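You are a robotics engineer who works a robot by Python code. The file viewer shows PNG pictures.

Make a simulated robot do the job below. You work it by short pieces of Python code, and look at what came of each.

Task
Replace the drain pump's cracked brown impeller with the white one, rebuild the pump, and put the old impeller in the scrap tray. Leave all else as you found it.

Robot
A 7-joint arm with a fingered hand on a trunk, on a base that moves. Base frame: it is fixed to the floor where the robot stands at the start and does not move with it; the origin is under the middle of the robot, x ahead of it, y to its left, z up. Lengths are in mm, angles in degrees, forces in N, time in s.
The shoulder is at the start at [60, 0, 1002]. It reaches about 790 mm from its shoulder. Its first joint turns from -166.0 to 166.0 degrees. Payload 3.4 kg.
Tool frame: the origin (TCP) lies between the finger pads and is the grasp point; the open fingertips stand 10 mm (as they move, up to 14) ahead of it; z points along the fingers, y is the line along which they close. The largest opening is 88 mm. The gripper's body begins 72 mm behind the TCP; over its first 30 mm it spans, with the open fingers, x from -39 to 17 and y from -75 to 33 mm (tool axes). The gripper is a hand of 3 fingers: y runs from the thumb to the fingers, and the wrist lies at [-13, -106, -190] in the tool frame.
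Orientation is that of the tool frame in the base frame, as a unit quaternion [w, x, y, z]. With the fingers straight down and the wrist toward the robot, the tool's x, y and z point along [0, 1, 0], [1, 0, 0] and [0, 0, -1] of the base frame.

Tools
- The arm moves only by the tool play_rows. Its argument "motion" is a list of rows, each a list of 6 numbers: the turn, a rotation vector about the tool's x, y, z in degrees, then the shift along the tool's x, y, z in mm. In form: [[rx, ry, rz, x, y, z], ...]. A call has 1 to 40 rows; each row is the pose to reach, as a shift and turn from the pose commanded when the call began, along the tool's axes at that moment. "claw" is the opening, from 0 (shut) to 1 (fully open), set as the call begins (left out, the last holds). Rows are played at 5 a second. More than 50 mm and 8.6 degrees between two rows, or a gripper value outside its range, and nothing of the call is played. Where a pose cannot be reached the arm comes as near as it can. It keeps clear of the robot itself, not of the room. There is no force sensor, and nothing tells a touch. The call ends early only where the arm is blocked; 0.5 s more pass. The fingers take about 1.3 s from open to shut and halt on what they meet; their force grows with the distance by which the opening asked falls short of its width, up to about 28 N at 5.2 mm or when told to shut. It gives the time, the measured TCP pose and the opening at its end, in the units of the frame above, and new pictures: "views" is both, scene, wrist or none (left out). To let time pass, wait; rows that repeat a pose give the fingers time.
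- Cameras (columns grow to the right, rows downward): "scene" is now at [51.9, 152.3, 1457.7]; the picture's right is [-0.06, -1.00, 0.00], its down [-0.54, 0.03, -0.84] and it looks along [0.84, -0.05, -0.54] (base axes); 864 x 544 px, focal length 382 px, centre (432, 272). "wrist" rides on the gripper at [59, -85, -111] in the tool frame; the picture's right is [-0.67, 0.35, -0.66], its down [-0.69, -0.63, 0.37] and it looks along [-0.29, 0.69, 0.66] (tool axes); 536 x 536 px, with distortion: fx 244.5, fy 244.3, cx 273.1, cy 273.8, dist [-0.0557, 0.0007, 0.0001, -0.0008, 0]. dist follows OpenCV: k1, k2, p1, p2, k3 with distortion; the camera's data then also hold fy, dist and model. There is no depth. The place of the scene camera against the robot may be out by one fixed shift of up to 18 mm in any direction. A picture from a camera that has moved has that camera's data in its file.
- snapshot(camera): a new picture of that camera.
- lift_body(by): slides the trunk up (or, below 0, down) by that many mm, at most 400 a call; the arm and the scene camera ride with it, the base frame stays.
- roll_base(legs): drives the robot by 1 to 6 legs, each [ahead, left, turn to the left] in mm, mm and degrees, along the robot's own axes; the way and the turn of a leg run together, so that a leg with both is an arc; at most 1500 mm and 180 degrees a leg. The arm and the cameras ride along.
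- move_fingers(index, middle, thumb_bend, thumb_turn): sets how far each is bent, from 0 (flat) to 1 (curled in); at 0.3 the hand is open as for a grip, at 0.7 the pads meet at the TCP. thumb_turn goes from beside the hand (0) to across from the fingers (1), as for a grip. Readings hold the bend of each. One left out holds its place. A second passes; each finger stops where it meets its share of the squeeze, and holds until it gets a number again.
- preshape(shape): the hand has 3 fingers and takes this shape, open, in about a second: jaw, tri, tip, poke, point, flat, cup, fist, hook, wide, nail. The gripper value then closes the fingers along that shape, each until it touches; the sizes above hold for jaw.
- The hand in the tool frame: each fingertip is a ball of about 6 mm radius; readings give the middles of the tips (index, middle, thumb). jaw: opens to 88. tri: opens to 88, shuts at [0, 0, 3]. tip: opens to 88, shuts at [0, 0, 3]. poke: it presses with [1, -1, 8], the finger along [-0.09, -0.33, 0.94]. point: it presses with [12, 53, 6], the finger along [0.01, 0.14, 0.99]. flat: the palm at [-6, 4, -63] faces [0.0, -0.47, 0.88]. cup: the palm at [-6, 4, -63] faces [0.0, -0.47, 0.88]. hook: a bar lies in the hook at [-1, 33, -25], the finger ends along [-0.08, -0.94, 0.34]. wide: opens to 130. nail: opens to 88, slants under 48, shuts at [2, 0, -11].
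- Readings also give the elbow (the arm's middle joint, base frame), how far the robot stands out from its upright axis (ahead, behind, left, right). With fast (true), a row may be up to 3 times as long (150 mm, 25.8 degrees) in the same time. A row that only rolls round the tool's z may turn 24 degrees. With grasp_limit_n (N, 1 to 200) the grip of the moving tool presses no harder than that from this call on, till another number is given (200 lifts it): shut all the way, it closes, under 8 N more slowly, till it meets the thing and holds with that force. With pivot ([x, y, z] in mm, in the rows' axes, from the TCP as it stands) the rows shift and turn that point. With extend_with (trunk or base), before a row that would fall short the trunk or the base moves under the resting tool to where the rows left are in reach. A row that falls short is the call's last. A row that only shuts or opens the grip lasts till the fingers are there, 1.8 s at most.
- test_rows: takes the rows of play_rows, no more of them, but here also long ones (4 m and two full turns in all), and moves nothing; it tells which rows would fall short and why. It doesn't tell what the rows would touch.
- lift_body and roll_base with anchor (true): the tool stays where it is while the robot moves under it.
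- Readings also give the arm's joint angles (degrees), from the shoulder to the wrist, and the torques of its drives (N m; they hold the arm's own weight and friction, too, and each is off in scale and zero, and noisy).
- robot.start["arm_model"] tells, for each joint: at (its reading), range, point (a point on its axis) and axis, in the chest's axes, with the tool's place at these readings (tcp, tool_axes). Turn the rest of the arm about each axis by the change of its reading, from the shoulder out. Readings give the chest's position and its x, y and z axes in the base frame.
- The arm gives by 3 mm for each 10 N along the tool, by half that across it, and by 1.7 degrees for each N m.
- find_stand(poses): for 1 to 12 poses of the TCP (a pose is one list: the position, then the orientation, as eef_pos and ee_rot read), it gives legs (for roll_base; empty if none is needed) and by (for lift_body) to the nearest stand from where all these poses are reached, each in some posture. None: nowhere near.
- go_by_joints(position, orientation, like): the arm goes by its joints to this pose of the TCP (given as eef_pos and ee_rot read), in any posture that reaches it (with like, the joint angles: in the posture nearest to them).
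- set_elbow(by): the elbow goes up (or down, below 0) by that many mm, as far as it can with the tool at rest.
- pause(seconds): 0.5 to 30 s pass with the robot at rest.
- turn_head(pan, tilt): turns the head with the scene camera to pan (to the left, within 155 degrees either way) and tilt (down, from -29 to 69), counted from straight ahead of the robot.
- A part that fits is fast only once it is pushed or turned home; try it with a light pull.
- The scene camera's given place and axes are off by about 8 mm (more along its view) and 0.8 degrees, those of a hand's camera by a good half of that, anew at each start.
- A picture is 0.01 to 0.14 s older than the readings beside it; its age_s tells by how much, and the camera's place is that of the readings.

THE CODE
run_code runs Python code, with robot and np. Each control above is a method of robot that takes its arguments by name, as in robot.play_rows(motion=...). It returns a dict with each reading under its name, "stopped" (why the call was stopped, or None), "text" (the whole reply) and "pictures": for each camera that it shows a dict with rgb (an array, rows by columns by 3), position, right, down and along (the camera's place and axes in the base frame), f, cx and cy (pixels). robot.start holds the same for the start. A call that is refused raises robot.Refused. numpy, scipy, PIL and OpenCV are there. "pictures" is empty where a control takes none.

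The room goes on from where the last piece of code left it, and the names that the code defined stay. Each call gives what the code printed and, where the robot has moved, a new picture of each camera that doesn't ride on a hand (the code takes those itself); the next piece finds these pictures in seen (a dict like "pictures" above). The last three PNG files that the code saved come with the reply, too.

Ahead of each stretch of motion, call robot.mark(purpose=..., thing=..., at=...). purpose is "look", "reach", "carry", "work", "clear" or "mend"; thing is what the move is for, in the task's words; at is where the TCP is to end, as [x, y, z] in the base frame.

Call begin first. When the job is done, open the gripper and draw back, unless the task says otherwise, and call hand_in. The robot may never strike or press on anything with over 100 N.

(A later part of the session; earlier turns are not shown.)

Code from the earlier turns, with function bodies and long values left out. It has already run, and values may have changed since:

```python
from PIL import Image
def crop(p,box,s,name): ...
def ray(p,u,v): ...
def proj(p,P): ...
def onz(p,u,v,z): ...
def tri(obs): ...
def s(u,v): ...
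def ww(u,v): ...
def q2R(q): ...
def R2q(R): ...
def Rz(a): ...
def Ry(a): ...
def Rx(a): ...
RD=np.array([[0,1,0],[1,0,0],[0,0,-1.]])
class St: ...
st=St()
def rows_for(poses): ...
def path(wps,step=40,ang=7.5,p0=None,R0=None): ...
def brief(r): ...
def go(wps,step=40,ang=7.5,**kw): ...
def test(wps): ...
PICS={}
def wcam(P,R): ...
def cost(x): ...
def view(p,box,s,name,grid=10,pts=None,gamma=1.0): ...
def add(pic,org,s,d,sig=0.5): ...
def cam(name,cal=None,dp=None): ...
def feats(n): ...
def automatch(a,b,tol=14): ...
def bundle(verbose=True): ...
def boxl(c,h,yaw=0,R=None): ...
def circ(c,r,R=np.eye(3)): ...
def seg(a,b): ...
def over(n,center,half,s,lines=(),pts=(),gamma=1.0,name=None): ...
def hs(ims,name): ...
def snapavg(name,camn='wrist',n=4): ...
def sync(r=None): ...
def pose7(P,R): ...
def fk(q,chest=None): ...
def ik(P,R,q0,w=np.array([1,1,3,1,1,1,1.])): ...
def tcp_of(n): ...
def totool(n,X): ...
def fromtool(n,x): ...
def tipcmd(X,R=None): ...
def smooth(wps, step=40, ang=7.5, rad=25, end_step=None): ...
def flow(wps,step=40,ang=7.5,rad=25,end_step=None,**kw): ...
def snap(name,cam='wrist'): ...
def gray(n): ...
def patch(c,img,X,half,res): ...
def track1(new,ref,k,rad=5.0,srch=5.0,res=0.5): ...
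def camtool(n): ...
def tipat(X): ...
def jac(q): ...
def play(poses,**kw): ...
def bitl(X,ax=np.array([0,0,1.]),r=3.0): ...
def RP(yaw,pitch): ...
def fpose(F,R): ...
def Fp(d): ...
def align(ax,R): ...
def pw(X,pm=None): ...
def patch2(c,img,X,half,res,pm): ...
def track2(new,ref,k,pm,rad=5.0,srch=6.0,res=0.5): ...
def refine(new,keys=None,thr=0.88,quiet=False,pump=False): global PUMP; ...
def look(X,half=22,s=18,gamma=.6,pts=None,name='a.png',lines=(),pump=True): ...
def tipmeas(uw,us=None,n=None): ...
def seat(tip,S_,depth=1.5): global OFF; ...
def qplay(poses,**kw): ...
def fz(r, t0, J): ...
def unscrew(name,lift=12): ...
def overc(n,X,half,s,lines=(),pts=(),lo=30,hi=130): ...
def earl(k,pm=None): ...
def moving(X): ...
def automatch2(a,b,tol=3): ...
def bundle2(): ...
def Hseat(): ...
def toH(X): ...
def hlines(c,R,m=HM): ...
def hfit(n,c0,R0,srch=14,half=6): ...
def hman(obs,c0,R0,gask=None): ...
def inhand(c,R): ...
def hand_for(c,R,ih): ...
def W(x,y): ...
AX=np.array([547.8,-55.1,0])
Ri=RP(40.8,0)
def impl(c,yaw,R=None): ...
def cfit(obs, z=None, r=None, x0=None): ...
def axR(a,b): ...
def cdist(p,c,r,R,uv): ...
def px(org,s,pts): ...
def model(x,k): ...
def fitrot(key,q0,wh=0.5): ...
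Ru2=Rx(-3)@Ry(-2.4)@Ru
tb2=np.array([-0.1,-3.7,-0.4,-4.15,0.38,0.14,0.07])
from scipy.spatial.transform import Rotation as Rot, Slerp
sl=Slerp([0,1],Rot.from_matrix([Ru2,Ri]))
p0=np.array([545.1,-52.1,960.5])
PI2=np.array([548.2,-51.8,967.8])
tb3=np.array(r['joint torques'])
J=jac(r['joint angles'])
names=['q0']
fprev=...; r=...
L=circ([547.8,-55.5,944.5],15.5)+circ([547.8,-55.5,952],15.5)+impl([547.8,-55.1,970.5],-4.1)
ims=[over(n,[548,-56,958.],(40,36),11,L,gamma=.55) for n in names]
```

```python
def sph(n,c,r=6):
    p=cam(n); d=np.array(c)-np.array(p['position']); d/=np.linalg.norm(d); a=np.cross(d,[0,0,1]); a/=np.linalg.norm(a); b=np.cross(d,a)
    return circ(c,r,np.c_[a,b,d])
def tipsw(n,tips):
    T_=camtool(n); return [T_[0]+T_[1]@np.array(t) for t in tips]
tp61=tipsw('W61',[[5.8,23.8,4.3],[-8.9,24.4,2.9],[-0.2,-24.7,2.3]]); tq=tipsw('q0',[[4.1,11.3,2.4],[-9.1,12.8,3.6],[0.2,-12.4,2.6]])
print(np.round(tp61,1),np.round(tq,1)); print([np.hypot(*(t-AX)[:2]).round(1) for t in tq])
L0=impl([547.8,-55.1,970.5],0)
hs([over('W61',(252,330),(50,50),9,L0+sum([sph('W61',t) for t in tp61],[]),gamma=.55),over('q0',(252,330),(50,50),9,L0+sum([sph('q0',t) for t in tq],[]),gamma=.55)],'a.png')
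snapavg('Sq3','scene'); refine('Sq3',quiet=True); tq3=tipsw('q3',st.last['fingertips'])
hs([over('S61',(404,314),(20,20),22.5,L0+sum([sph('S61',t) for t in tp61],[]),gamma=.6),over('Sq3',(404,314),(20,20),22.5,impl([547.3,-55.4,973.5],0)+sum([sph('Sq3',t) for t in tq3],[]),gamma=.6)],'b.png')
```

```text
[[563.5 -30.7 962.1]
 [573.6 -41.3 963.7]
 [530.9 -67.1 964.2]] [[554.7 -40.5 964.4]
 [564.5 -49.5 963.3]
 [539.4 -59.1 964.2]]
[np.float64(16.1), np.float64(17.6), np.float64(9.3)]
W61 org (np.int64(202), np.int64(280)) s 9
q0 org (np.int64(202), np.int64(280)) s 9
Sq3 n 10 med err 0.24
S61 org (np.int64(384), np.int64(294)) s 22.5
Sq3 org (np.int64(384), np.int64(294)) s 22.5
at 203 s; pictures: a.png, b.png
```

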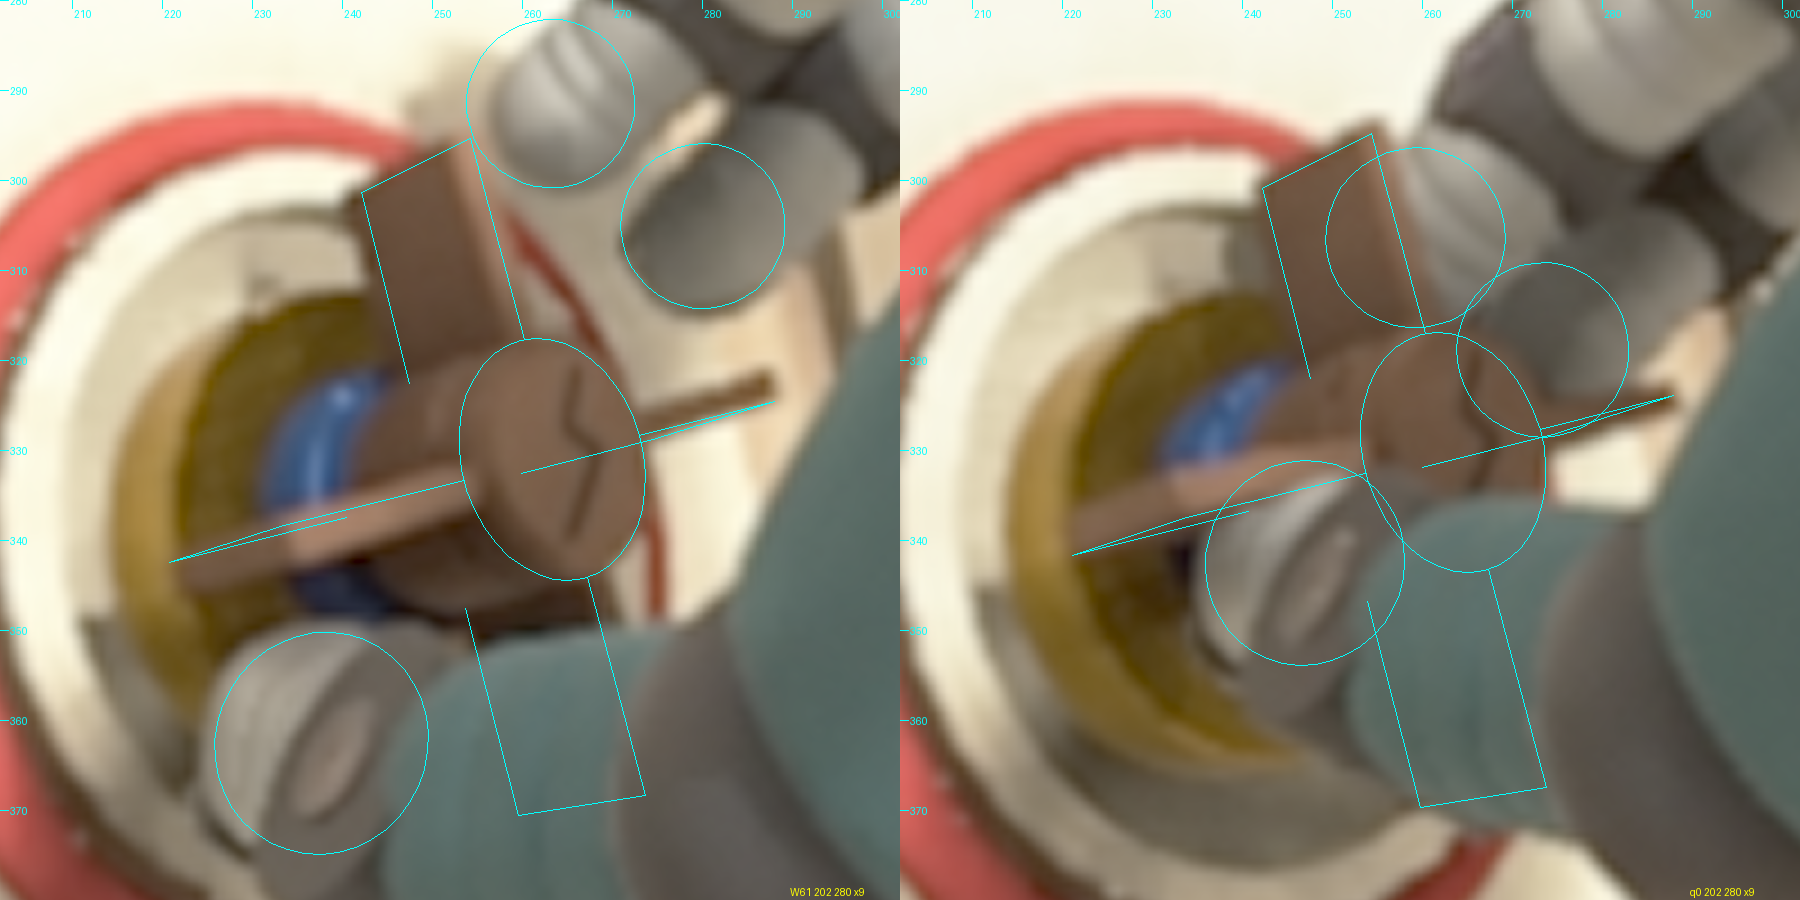

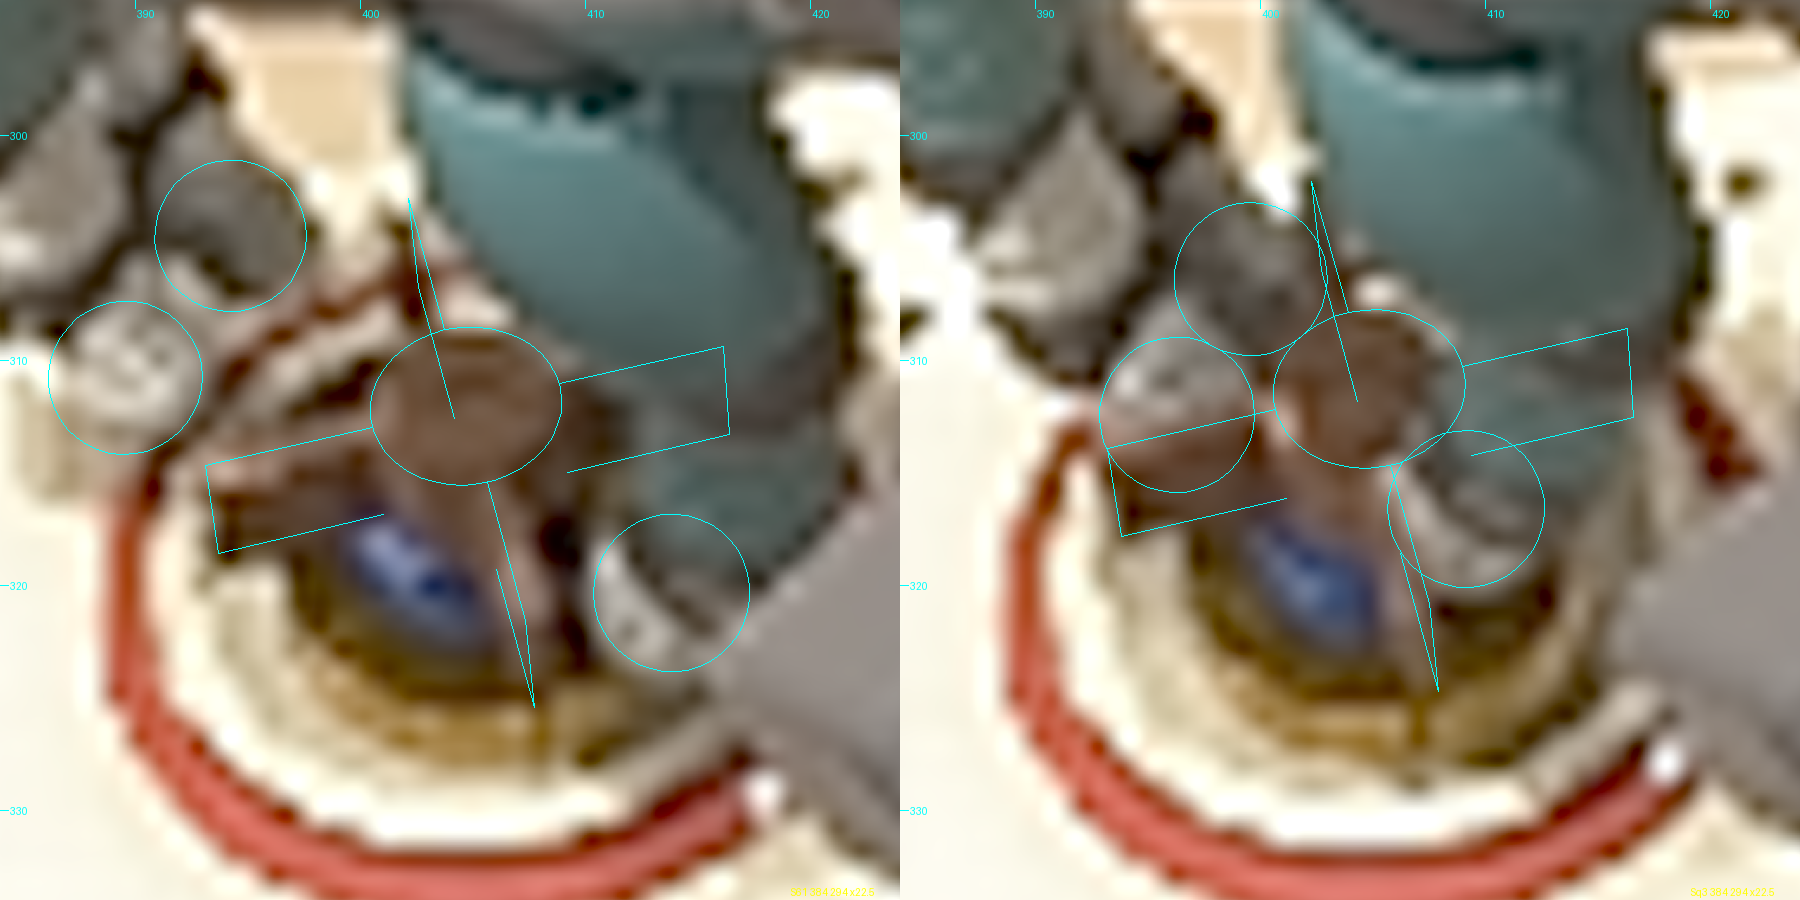

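```python
robot.mark(purpose='work',thing='old impeller, lift off the shaft with a light grip',at=(PI2+[0,0,9]).tolist())
p=PI2+[0,0,4.5]
r=qplay([(p,Ri)]*2+[(PI2+[0,0,z],Ri) for z in (5.5,7,8.5)],claw=0.0,grasp_limit_n=3)
print(r['joint torques'],r['fingertips'])
look([548,-56,965.],62.5,8,name=None)
L=circ([547.8,-55.5,944.5],15.5)+circ([547.8,-55.5,952],15.5)+impl([547.8,-55.1,970.5],0)
hs([over('W62',(245,335),(55,50),9,L,gamma=.55),over('S62',(404,316),(22,20),22.5,L,gamma=.7)],'a.png')
```

```text
[-0.06, -4.88, -0.02, -3.88, 0.4, 0.16, 0.15] [[5.0, 10.3, 3.2], [-9.1, 12.8, 3.6], [0.2, -15.3, 2.0]]
S62 n 10 med err 0.26
PUMP [-2.28  0.9  -0.99]
W62 n 13 med err 0.33
tool by cam [549.25 -50.76 974.21] cmd [548.2 -51.8 976.3] diff [ 1.05  1.04 -2.09]
W62 org (np.float64(187.5), np.float64(274.5)) s 8
S62 org (np.float64(342.5), np.float64(251.5)) s 8
torques [-0.06, -4.88, -0.02, -3.88, 0.4, 0.16, 0.15] tips [[5.0, 10.3, 3.2], [-9.1, 12.8, 3.6], [0.2, -15.3, 2.0]]
W62 org (np.int64(190), np.int64(285)) s 9
S62 org (np.int64(382), np.int64(296)) s 22.5
at 204 s; pictures: scene, a.png
```

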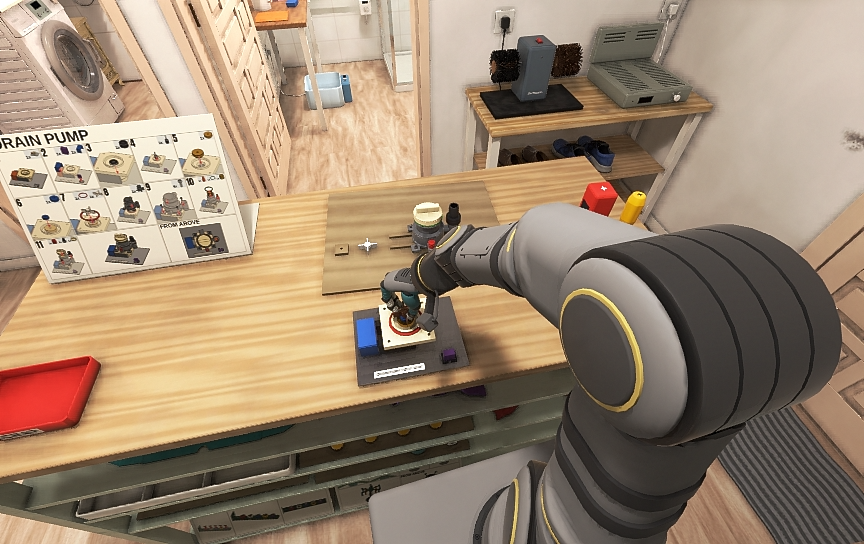

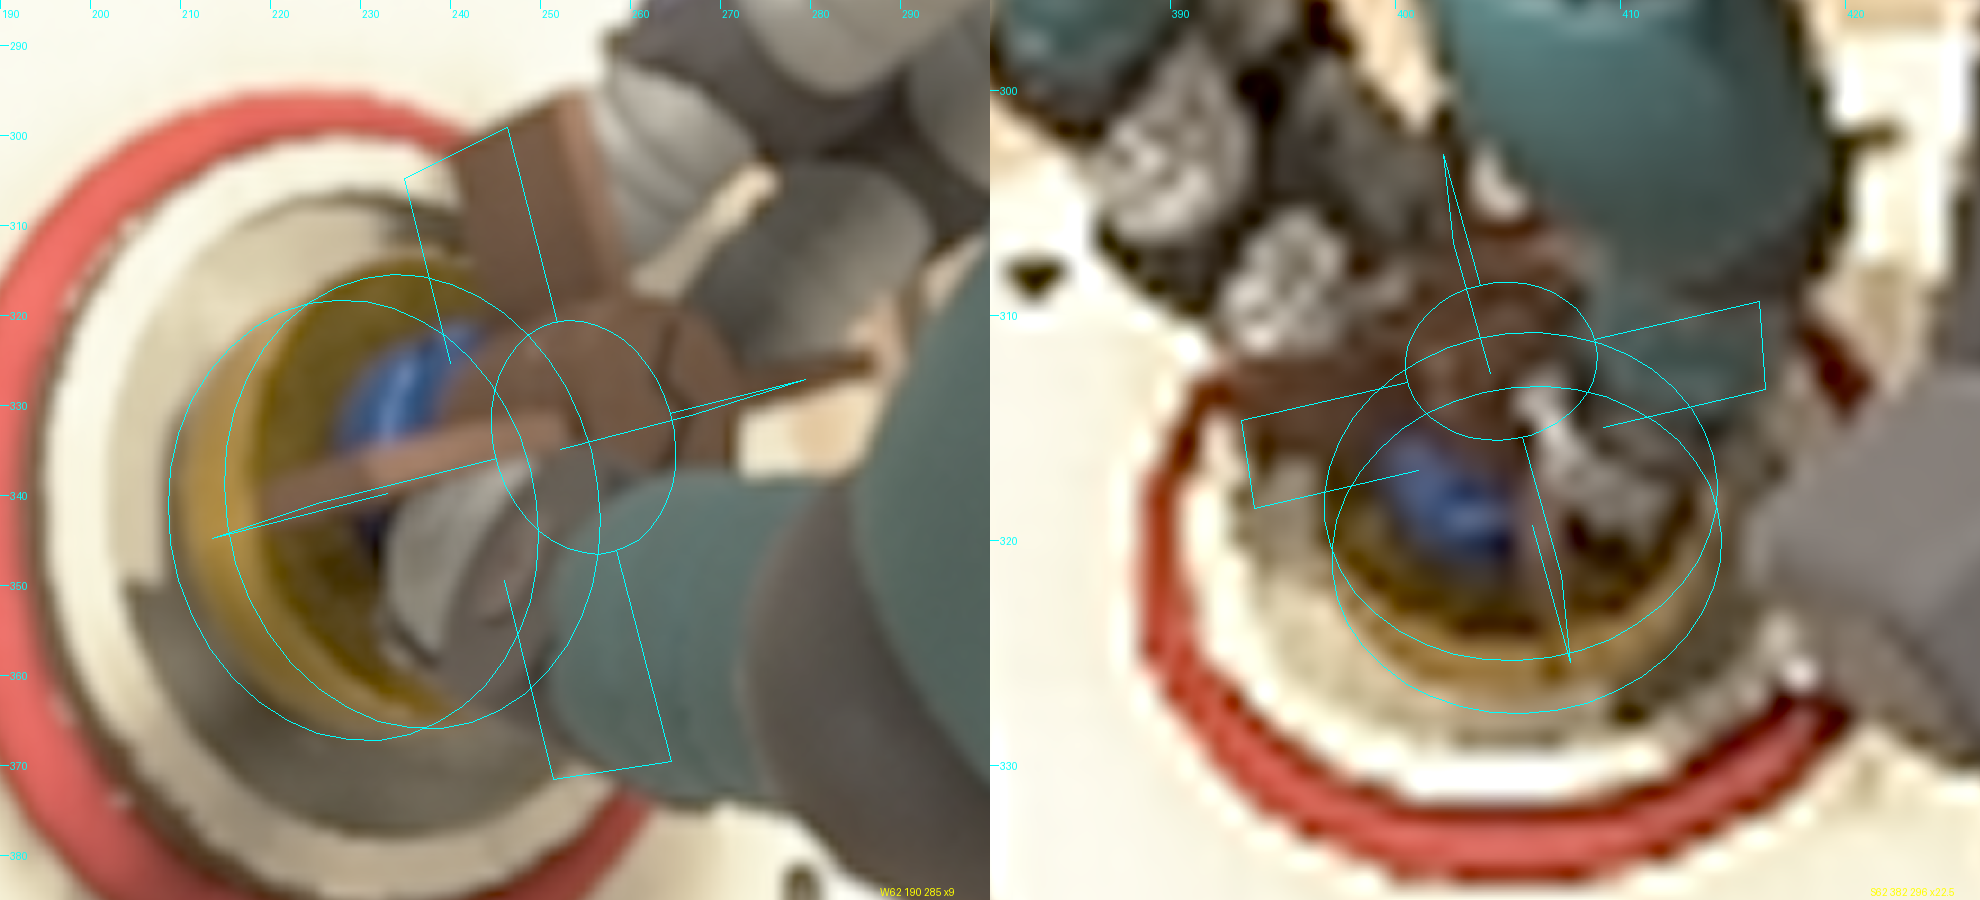

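```python
robot.mark(purpose='work',thing='old impeller, rock it free of the shaft',at=(PI2+[0,0,8.5]).tolist())
p=PI2+[0,0,8.5]; piv=np.array([546.8,-55.9,970.5])
def tilt(a,b,dz=0): 
    R_=axR(a,b); return (piv+R_@(p-piv)+[0,0,dz],R_@Ri)
r=qplay([tilt(*ab) for ab in [(1.5,0),(2.5,0),(1.7,1.7),(0,2.5),(-1.7,1.7),(-2.5,0),(-1.7,-1.7),(0,-2.5),(1.2,-1.2),(1,0.5),(-0.6,0.6),(0,0)]])
look([548,-56,965.],62.5,8,name=None)
hs([over('W63',(245,335),(55,50),9,L,gamma=.55),over('S63',(404,316),(22,20),22.5,L,gamma=.7)],'b.png')
```

```text
S63 n 10 med err 0.23
PUMP [-2.24  0.84 -1.01]
W63 n 13 med err 0.34
tool by cam [549.21 -51.54 975.19] cmd [548.2 -51.8 976.3] diff [ 1.01  0.26 -1.11]
W63 org (np.float64(186.5), np.float64(273.5)) s 8
S63 org (np.float64(342.5), np.float64(251.5)) s 8
torques [0.29, -4.54, -0.32, -4.53, 0.44, 0.12, 0.08] tips [[5.7, 11.7, 2.8], [-9.1, 12.8, 3.6], [0.2, -15.3, 2.0]]
W63 org (np.int64(190), np.int64(285)) s 9
S63 org (np.int64(382), np.int64(296)) s 22.5
at 207 s; pictures: scene, b.png
```

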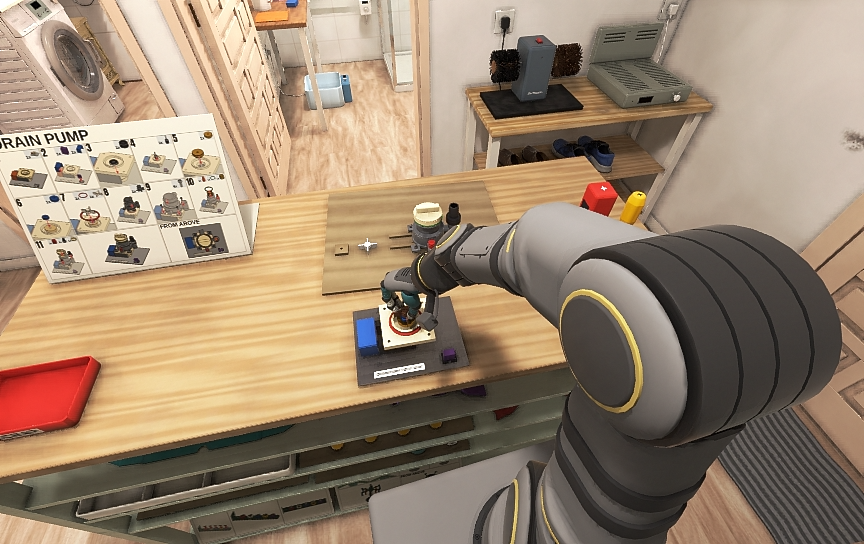

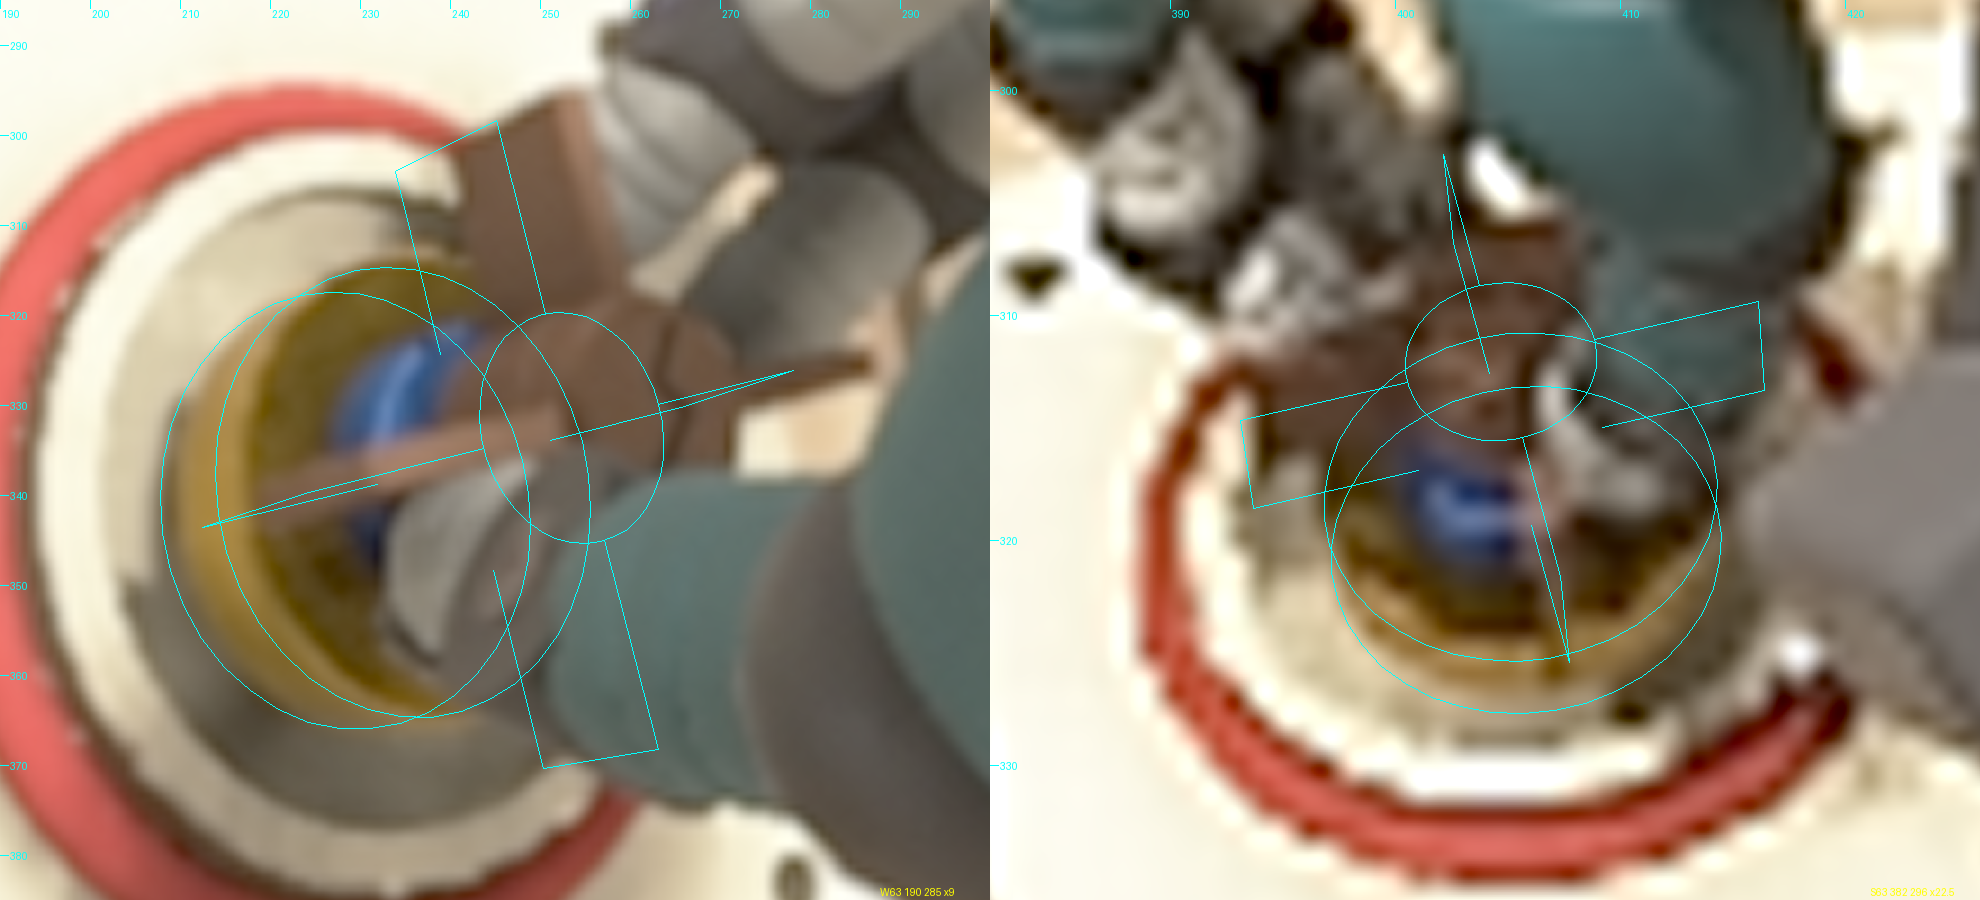

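```python
L=circ([547.8,-55.5,944.5],15.5)+circ([547.8,-55.5,952],15.5)+circ([547.8,-55.1,970.5],7.4)+circ([547.8,-55.5,949],22)
ims=[over(n,[548,-56,955.],(40,36),11,L,gamma=.55) for n in ('W52','W61','q0','W53')]
Image.fromarray(np.vstack([np.hstack(ims[:2]),np.hstack(ims[2:4])])).save('c.png')
```

```text
W52 org (np.float64(209.0), np.float64(298.0)) s 11
W61 org (np.float64(208.0), np.float64(302.0)) s 11
q0 org (np.float64(208.0), np.float64(301.0)) s 11
W53 org (np.float64(203.0), np.float64(301.0)) s 11
at 207 s; pictures: c.png
```

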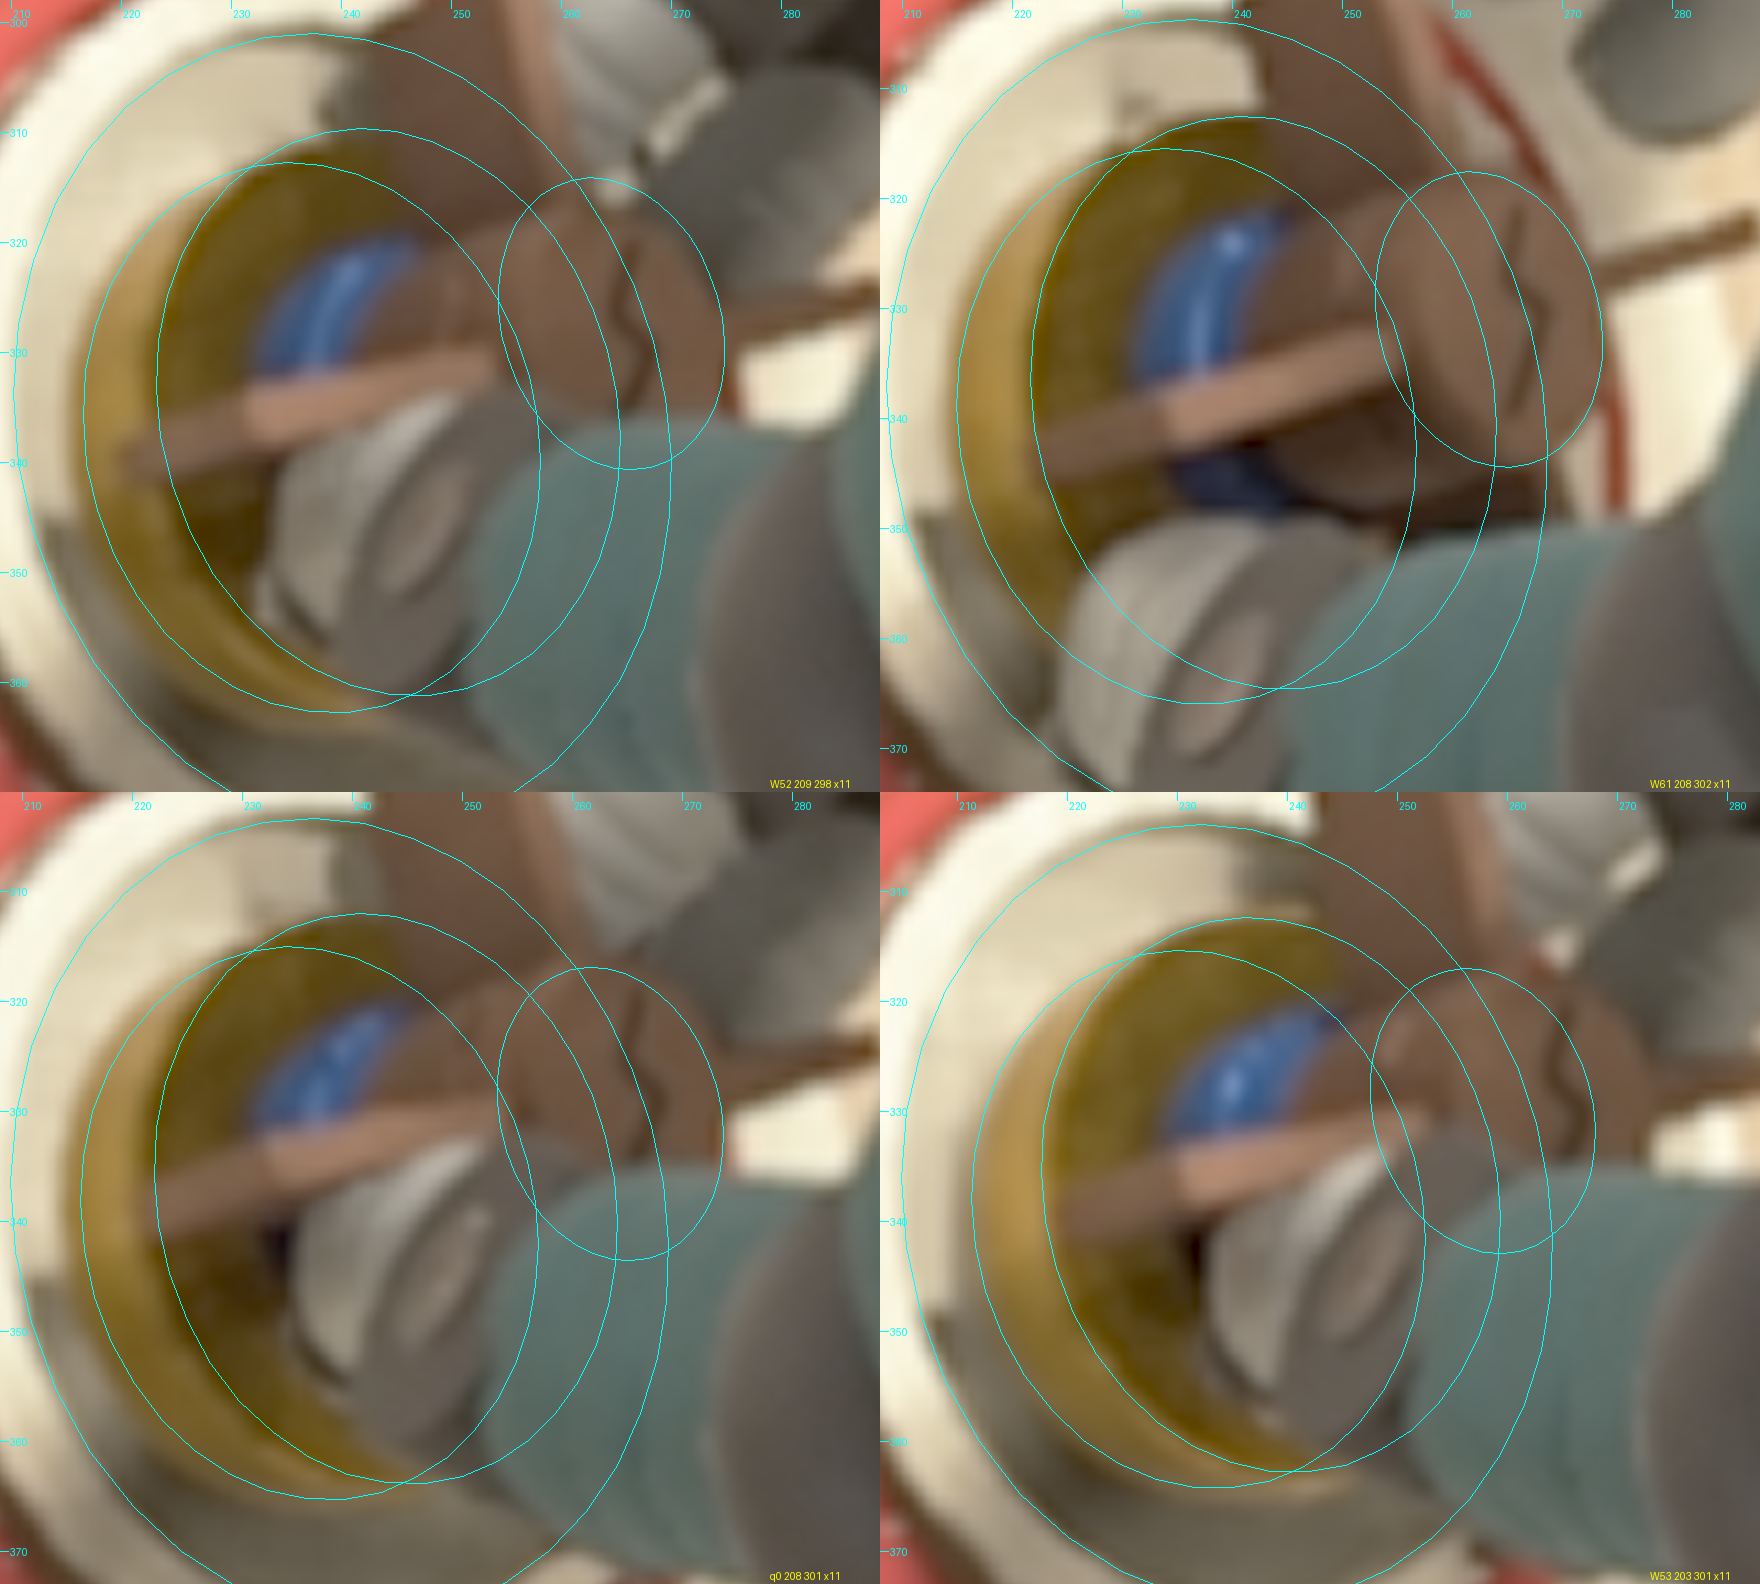

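```python
ey=np.array([np.cos(np.radians(40.8)),np.sin(np.radians(40.8)),0]); ex=np.array([-ey[1],ey[0],0]); AXY=np.array([547.8,-55.3,0]); BI=np.array([1.1,0.6,0.2])
def pry(T_,F_):
    T3=AXY+ey*T_[0]+[0,0,T_[1]]; F3=AXY+ey*F_[0]+[0,0,F_[1]]; d=np.array(F_)-np.array(T_)
    th=np.degrees(np.arctan2(d[1],d[0])+np.arctan(1.2/np.linalg.norm(d))); R_=Rz(40.8)@Ry(-th)@RD
    return (T3+F3)/2-2.6*R_[:,2]+0.5*R_[:,1]+2*ex-BI,R_,th
pS,RS,th=pry((-19.0,956.8),(15.3,962.0)); print(pS,th)
print(test([(pS,RS),pry((-20,954.5),(15.3,972))[:2]]))
robot.mark(purpose='mend',thing='rotor back down, then thumb onto the bearing cap',at=pS.tolist())
qplay([(PI2+[0,0,z],Ri) for z in (6,3,0,-1)])
sl=Slerp([0,1],Rot.from_matrix([Ri,RS])); p0=PI2+[0,0,-1]
r=play([(p0,Ri)]*2+[(p0+(pS-p0)*t,sl(t).as_matrix()) for t in (0.25,0.5,0.75,1)],claw=0.42,grasp_limit_n=10)
look([548,-56,965.],62.5,8,name=None)
tp=tipsw('W64',r['fingertips']); print([(round((t-AXY)@ey,1),round((t-AXY)@ex,1),round(t[2],1)) for t in tp])
L=circ([547.8,-55.5,944.5],15.5)+circ([547.8,-55.5,952],15.5)+impl([547.8,-55.1,970.5],0)
hs([over('W64',(245,335),(55,50),9,L+sph('W64',tp[2]),gamma=.55),over('S64',(404,316),(22,20),22.5,L,gamma=.7)],'a.png')
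```

```text
[544.   -55.59 961.85] 10.601677739120028
every row is in reach
fingertips at the last pose, as now bent (base frame): [[550.0, -45.0, 968.0], [561.0, -55.0, 969.0], [536.0, -65.0, 956.0]]
{'stopped': None, 'text': 'every row is in reach\nfingertips at the last pose, as now bent (base frame): [[550.0, -45.0, 968.0], [561.0, -55.0, 969.0], [536.0, -65.0, 956.0]]', 'every row is in reach': '', 'fingertips at the last pose, as now bent (base frame)': [[550.0, -45.0, 968.0], [561.0, -55.0, 969.0], [536.0, -65.0, 956.0]], 'pictures': {}}
t 211.2 pos [546.0, -57.2, 962.4] err [ 2.   -1.61  0.55] rot err [-0.24 -0.24  0.26] w 35.9 stopped None
   tq [0.28, -4.2, 0.12, -2.92, 0.4, 0.34, 0.04]
S64 n 12 med err 0.18
PUMP [-1.97  0.88 -0.92]
W64 n 10 med err 0.31
tool by cam [545.65 -54.66 961.91] cmd [544.   -55.59 961.85] diff [1.65 0.92 0.06]
W64 org (np.float64(203.5), np.float64(261.5)) s 8
S64 org (np.float64(342.5), np.float64(251.5)) s 8
torques [0.28, -4.2, 0.12, -2.92, 0.4, 0.34, 0.04] tips [[4.8, 25.0, 2.6], [-8.9, 23.3, 4.1], [-0.3, -25.7, 3.8]]
[(np.float64(23.8), np.float64(6.8), np.float64(963.9)), (np.float64(22.5), np.float64(-6.9), np.float64(962.1)), (np.float64(-25.8), np.float64(1.4), np.float64(953.5))]
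W64 org (np.int64(190), np.int64(285)) s 9
S64 org (np.int64(382), np.int64(296)) s 22.5
at 211 s; pictures: scene, a.png
```

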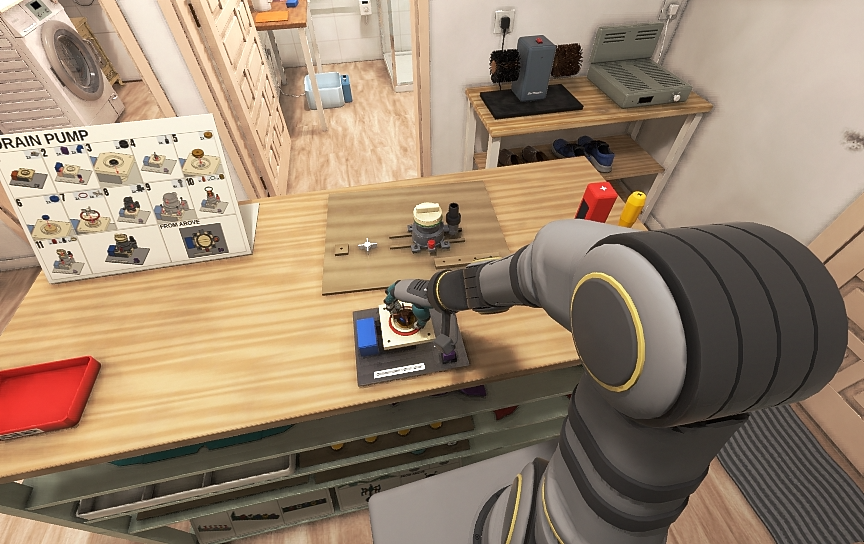

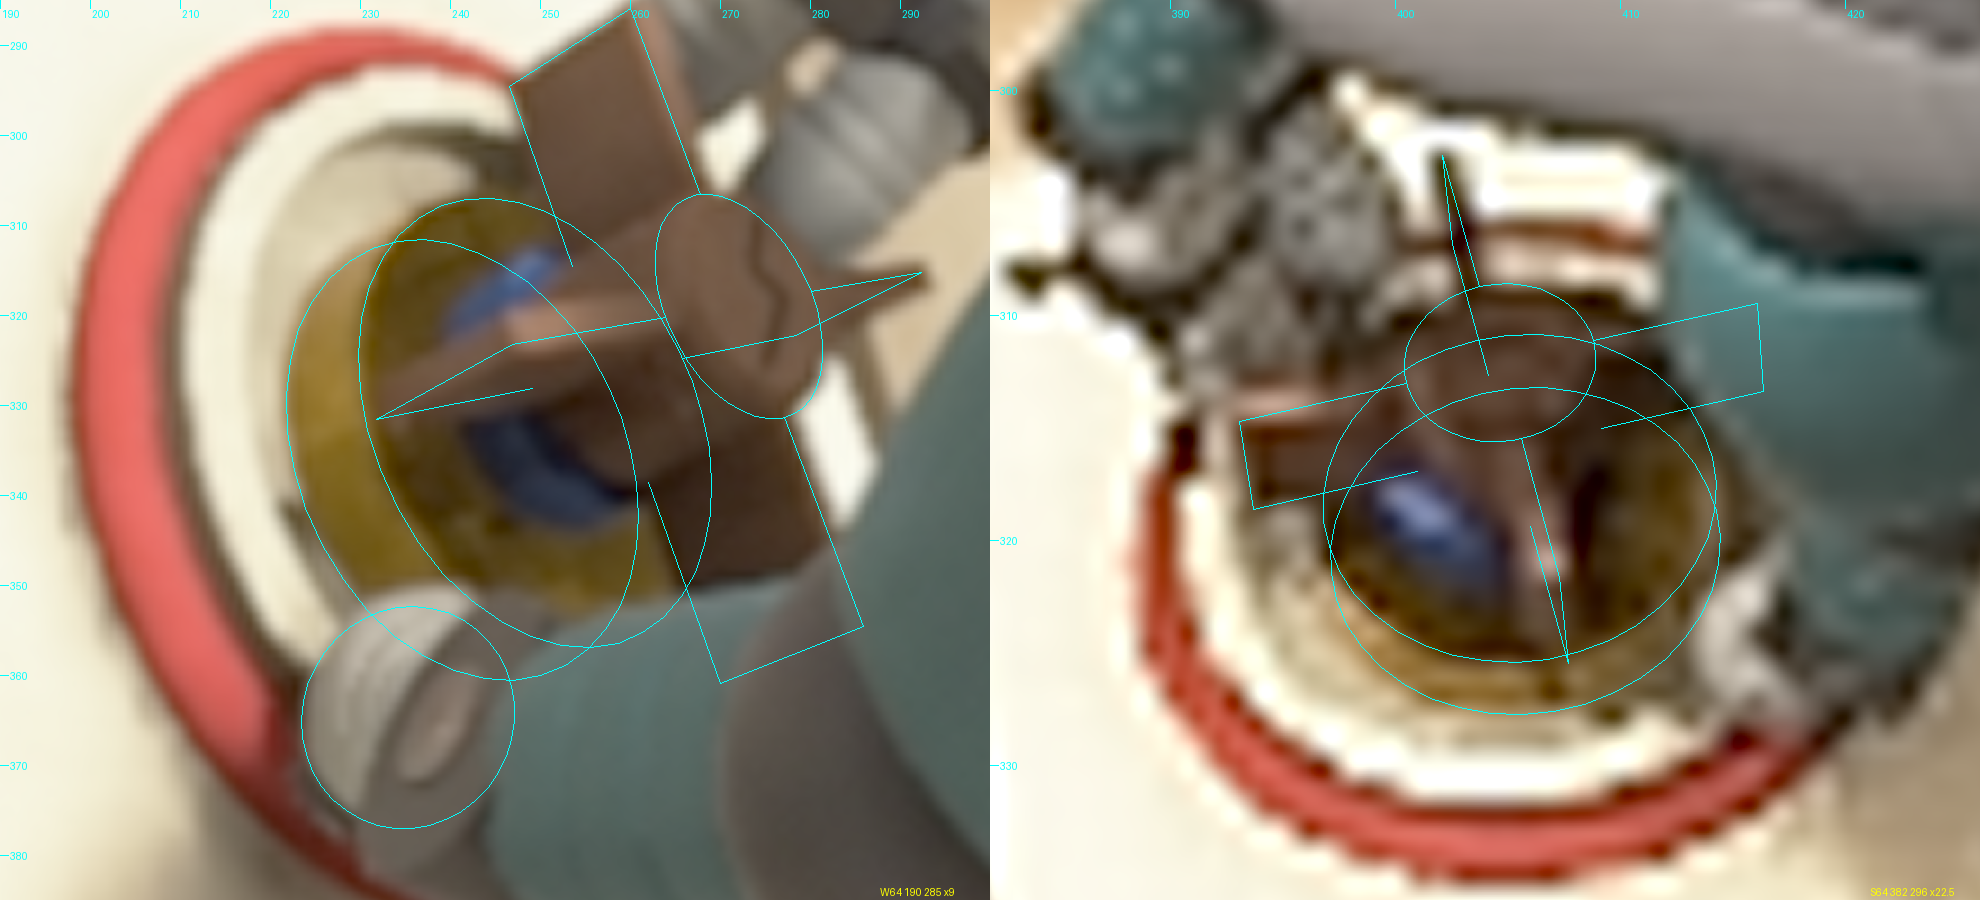

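```python
robot.mark(purpose='work',thing='old impeller and bearing cap, pinch',at=pS.tolist())
r=qplay([(pS,RS)],claw=0.0,grasp_limit_n=10)
def lk(name='a.png',extra=()):
    w_,s_=look([548,-56,965.],62.5,8,name=None)
    tp=tipsw(w_,st.last['fingertips']); print([(float(round((t-AXY)@ey,1)),float(round((t-AXY)@ex,1)),float(round(t[2],1))) for t in tp])
    L=circ([547.8,-55.5,944.5],15.5)+circ([547.8,-55.5,952],15.5)+impl([547.8,-55.1,970.5],0)+list(extra)
    hs([over(w_,[548,-55.5,959],(50,45),10,L+sph(w_,tp[2]),gamma=.55),over(s_,(404,316),(22,20),22.5,L,gamma=.7)],name)
lk('b.png')
```

```text
S65 n 12 med err 0.19
PUMP [-2.13  0.87 -0.96]
W65 n 10 med err 0.24
tool by cam [546.03 -54.2  961.5 ] cmd [544.   -55.59 961.85] diff [ 2.02  1.39 -0.35]
W65 org (np.float64(204.5), np.float64(261.5)) s 8
S65 org (np.float64(342.5), np.float64(251.5)) s 8
torques [0.31, -3.78, -0.49, -1.82, -0.12, -0.04, 0.12] tips [[4.8, 13.8, 3.0], [-9.2, 14.8, 2.9], [0.7, -11.6, 0.9]]
[(13.5, 6.9, 961.0), (14.5, -7.1, 961.4), (-11.9, 2.6, 958.5)]
W65 org (np.float64(209.0), np.float64(282.0)) s 10
S65 org (np.int64(382), np.int64(296)) s 22.5
at 213 s; pictures: scene, b.png
```

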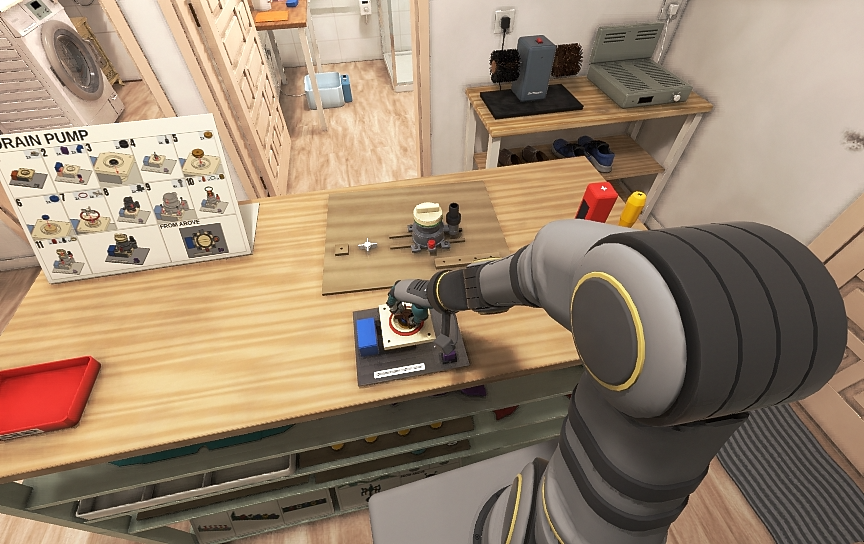

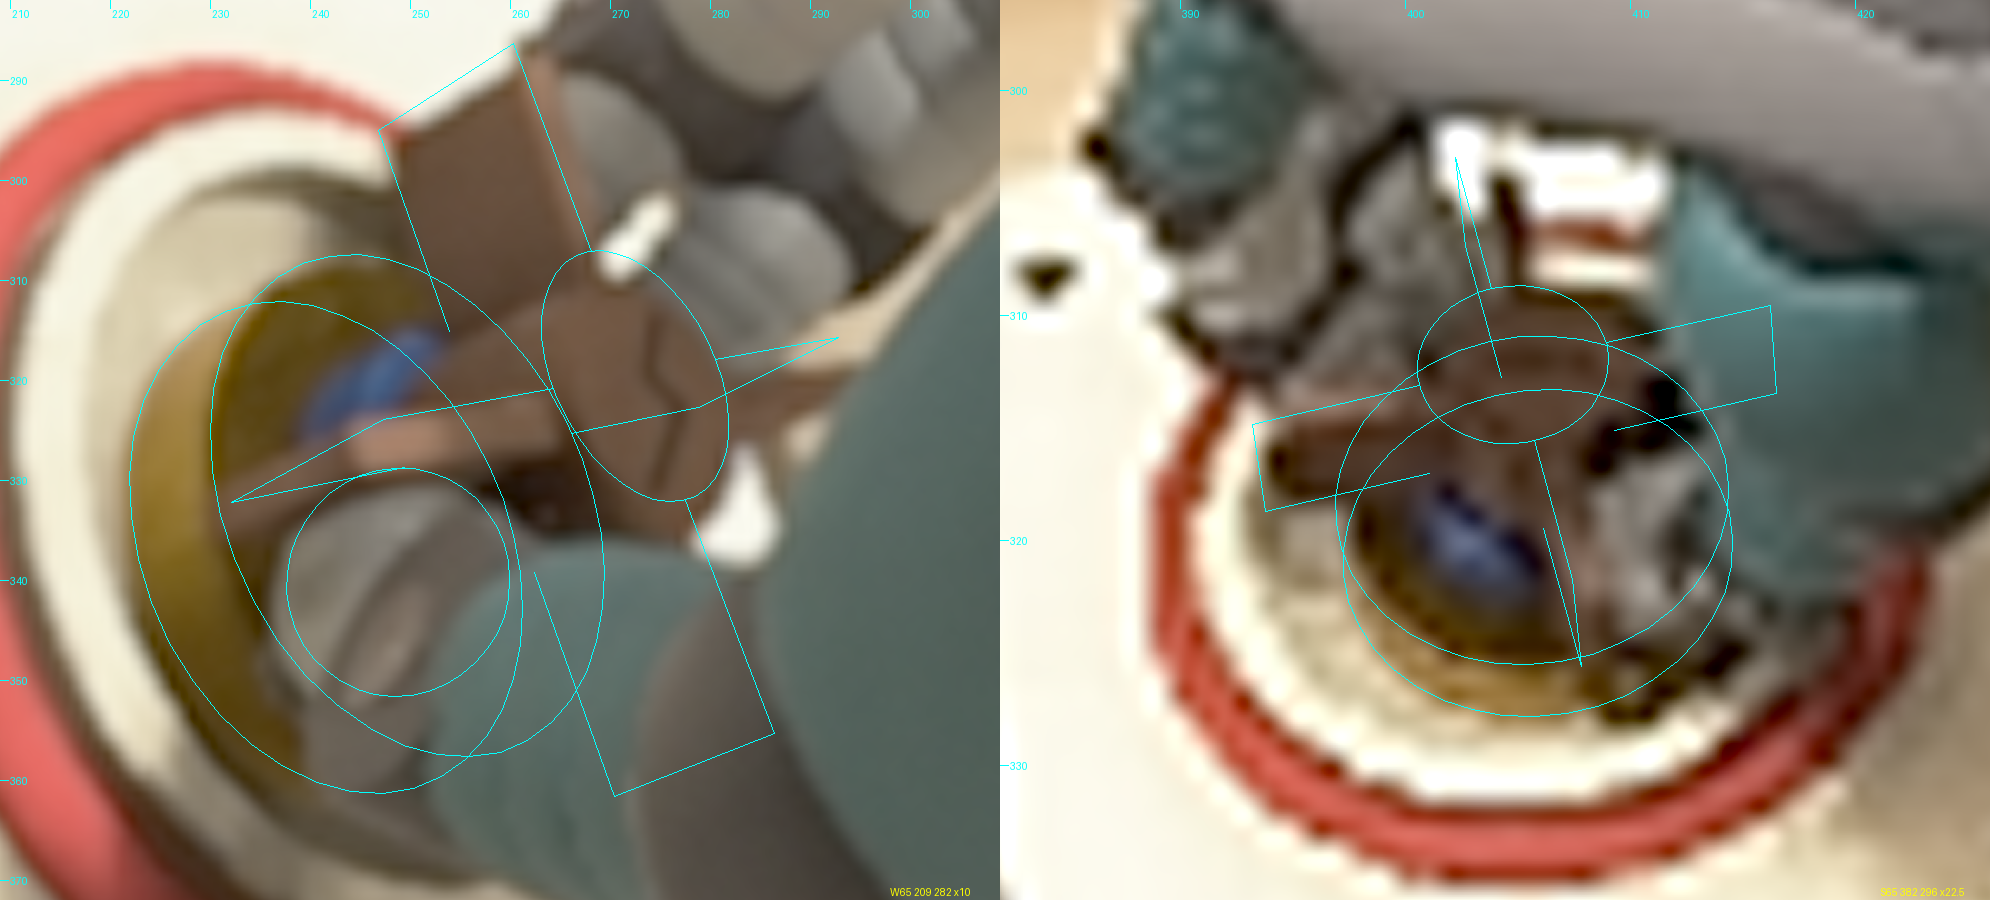

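```python
Tc=pS+RS@np.array([0.5,-12.3,1.8])
def lever(th,dz=-1.2):
    R_=Rz(40.8)@Ry(-th)@RD; k=min(1,(th-10.6)/4)
    d=26.7*(1/np.cos(np.radians(th-2.6))-1/np.cos(np.radians(8)))
    return Tc+[0,0,dz*k]+ey*1.0*k-R_@np.array([0.5,-12.3-d/2,1.8]),R_
robot.mark(purpose='work',thing='old impeller, lever off the shaft with the thumb on the cap',at=lever(28)[0].tolist())
r=play([lever(t) for t in (12,14,16,18,20,22)])
lk('a.png')
```

```text
t 214.5 pos [546.6, -56.1, 962.8] err [ 2.15 -0.9  -0.34] rot err [-0.45 -0.08 -0.25] w 19.0 stopped None
   tq [0.39, -3.36, 0.17, -3.21, 0.4, 0.55, 0.0]
S66 n 15 med err 0.21
PUMP [-1.95  0.82 -0.87]
W66 n 8 med err 0.3
tool by cam [545.66 -54.63 963.59] cmd [544.45 -55.2  963.14] diff [1.2  0.56 0.45]
W66 org (np.float64(201.5), np.float64(262.5)) s 8
S66 org (np.float64(342.5), np.float64(251.5)) s 8
torques [0.39, -3.36, 0.17, -3.21, 0.4, 0.55, 0.0] tips [[4.8, 13.8, 3.0], [-9.3, 15.2, 4.0], [0.7, -11.6, 0.9]]
[(12.7, 6.7, 965.9), (14.4, -7.4, 965.5), (-11.6, 2.6, 958.5)]
W66 org (np.float64(206.0), np.float64(284.0)) s 10
S66 org (np.int64(382), np.int64(296)) s 22.5
at 214 s; pictures: scene, a.png
```

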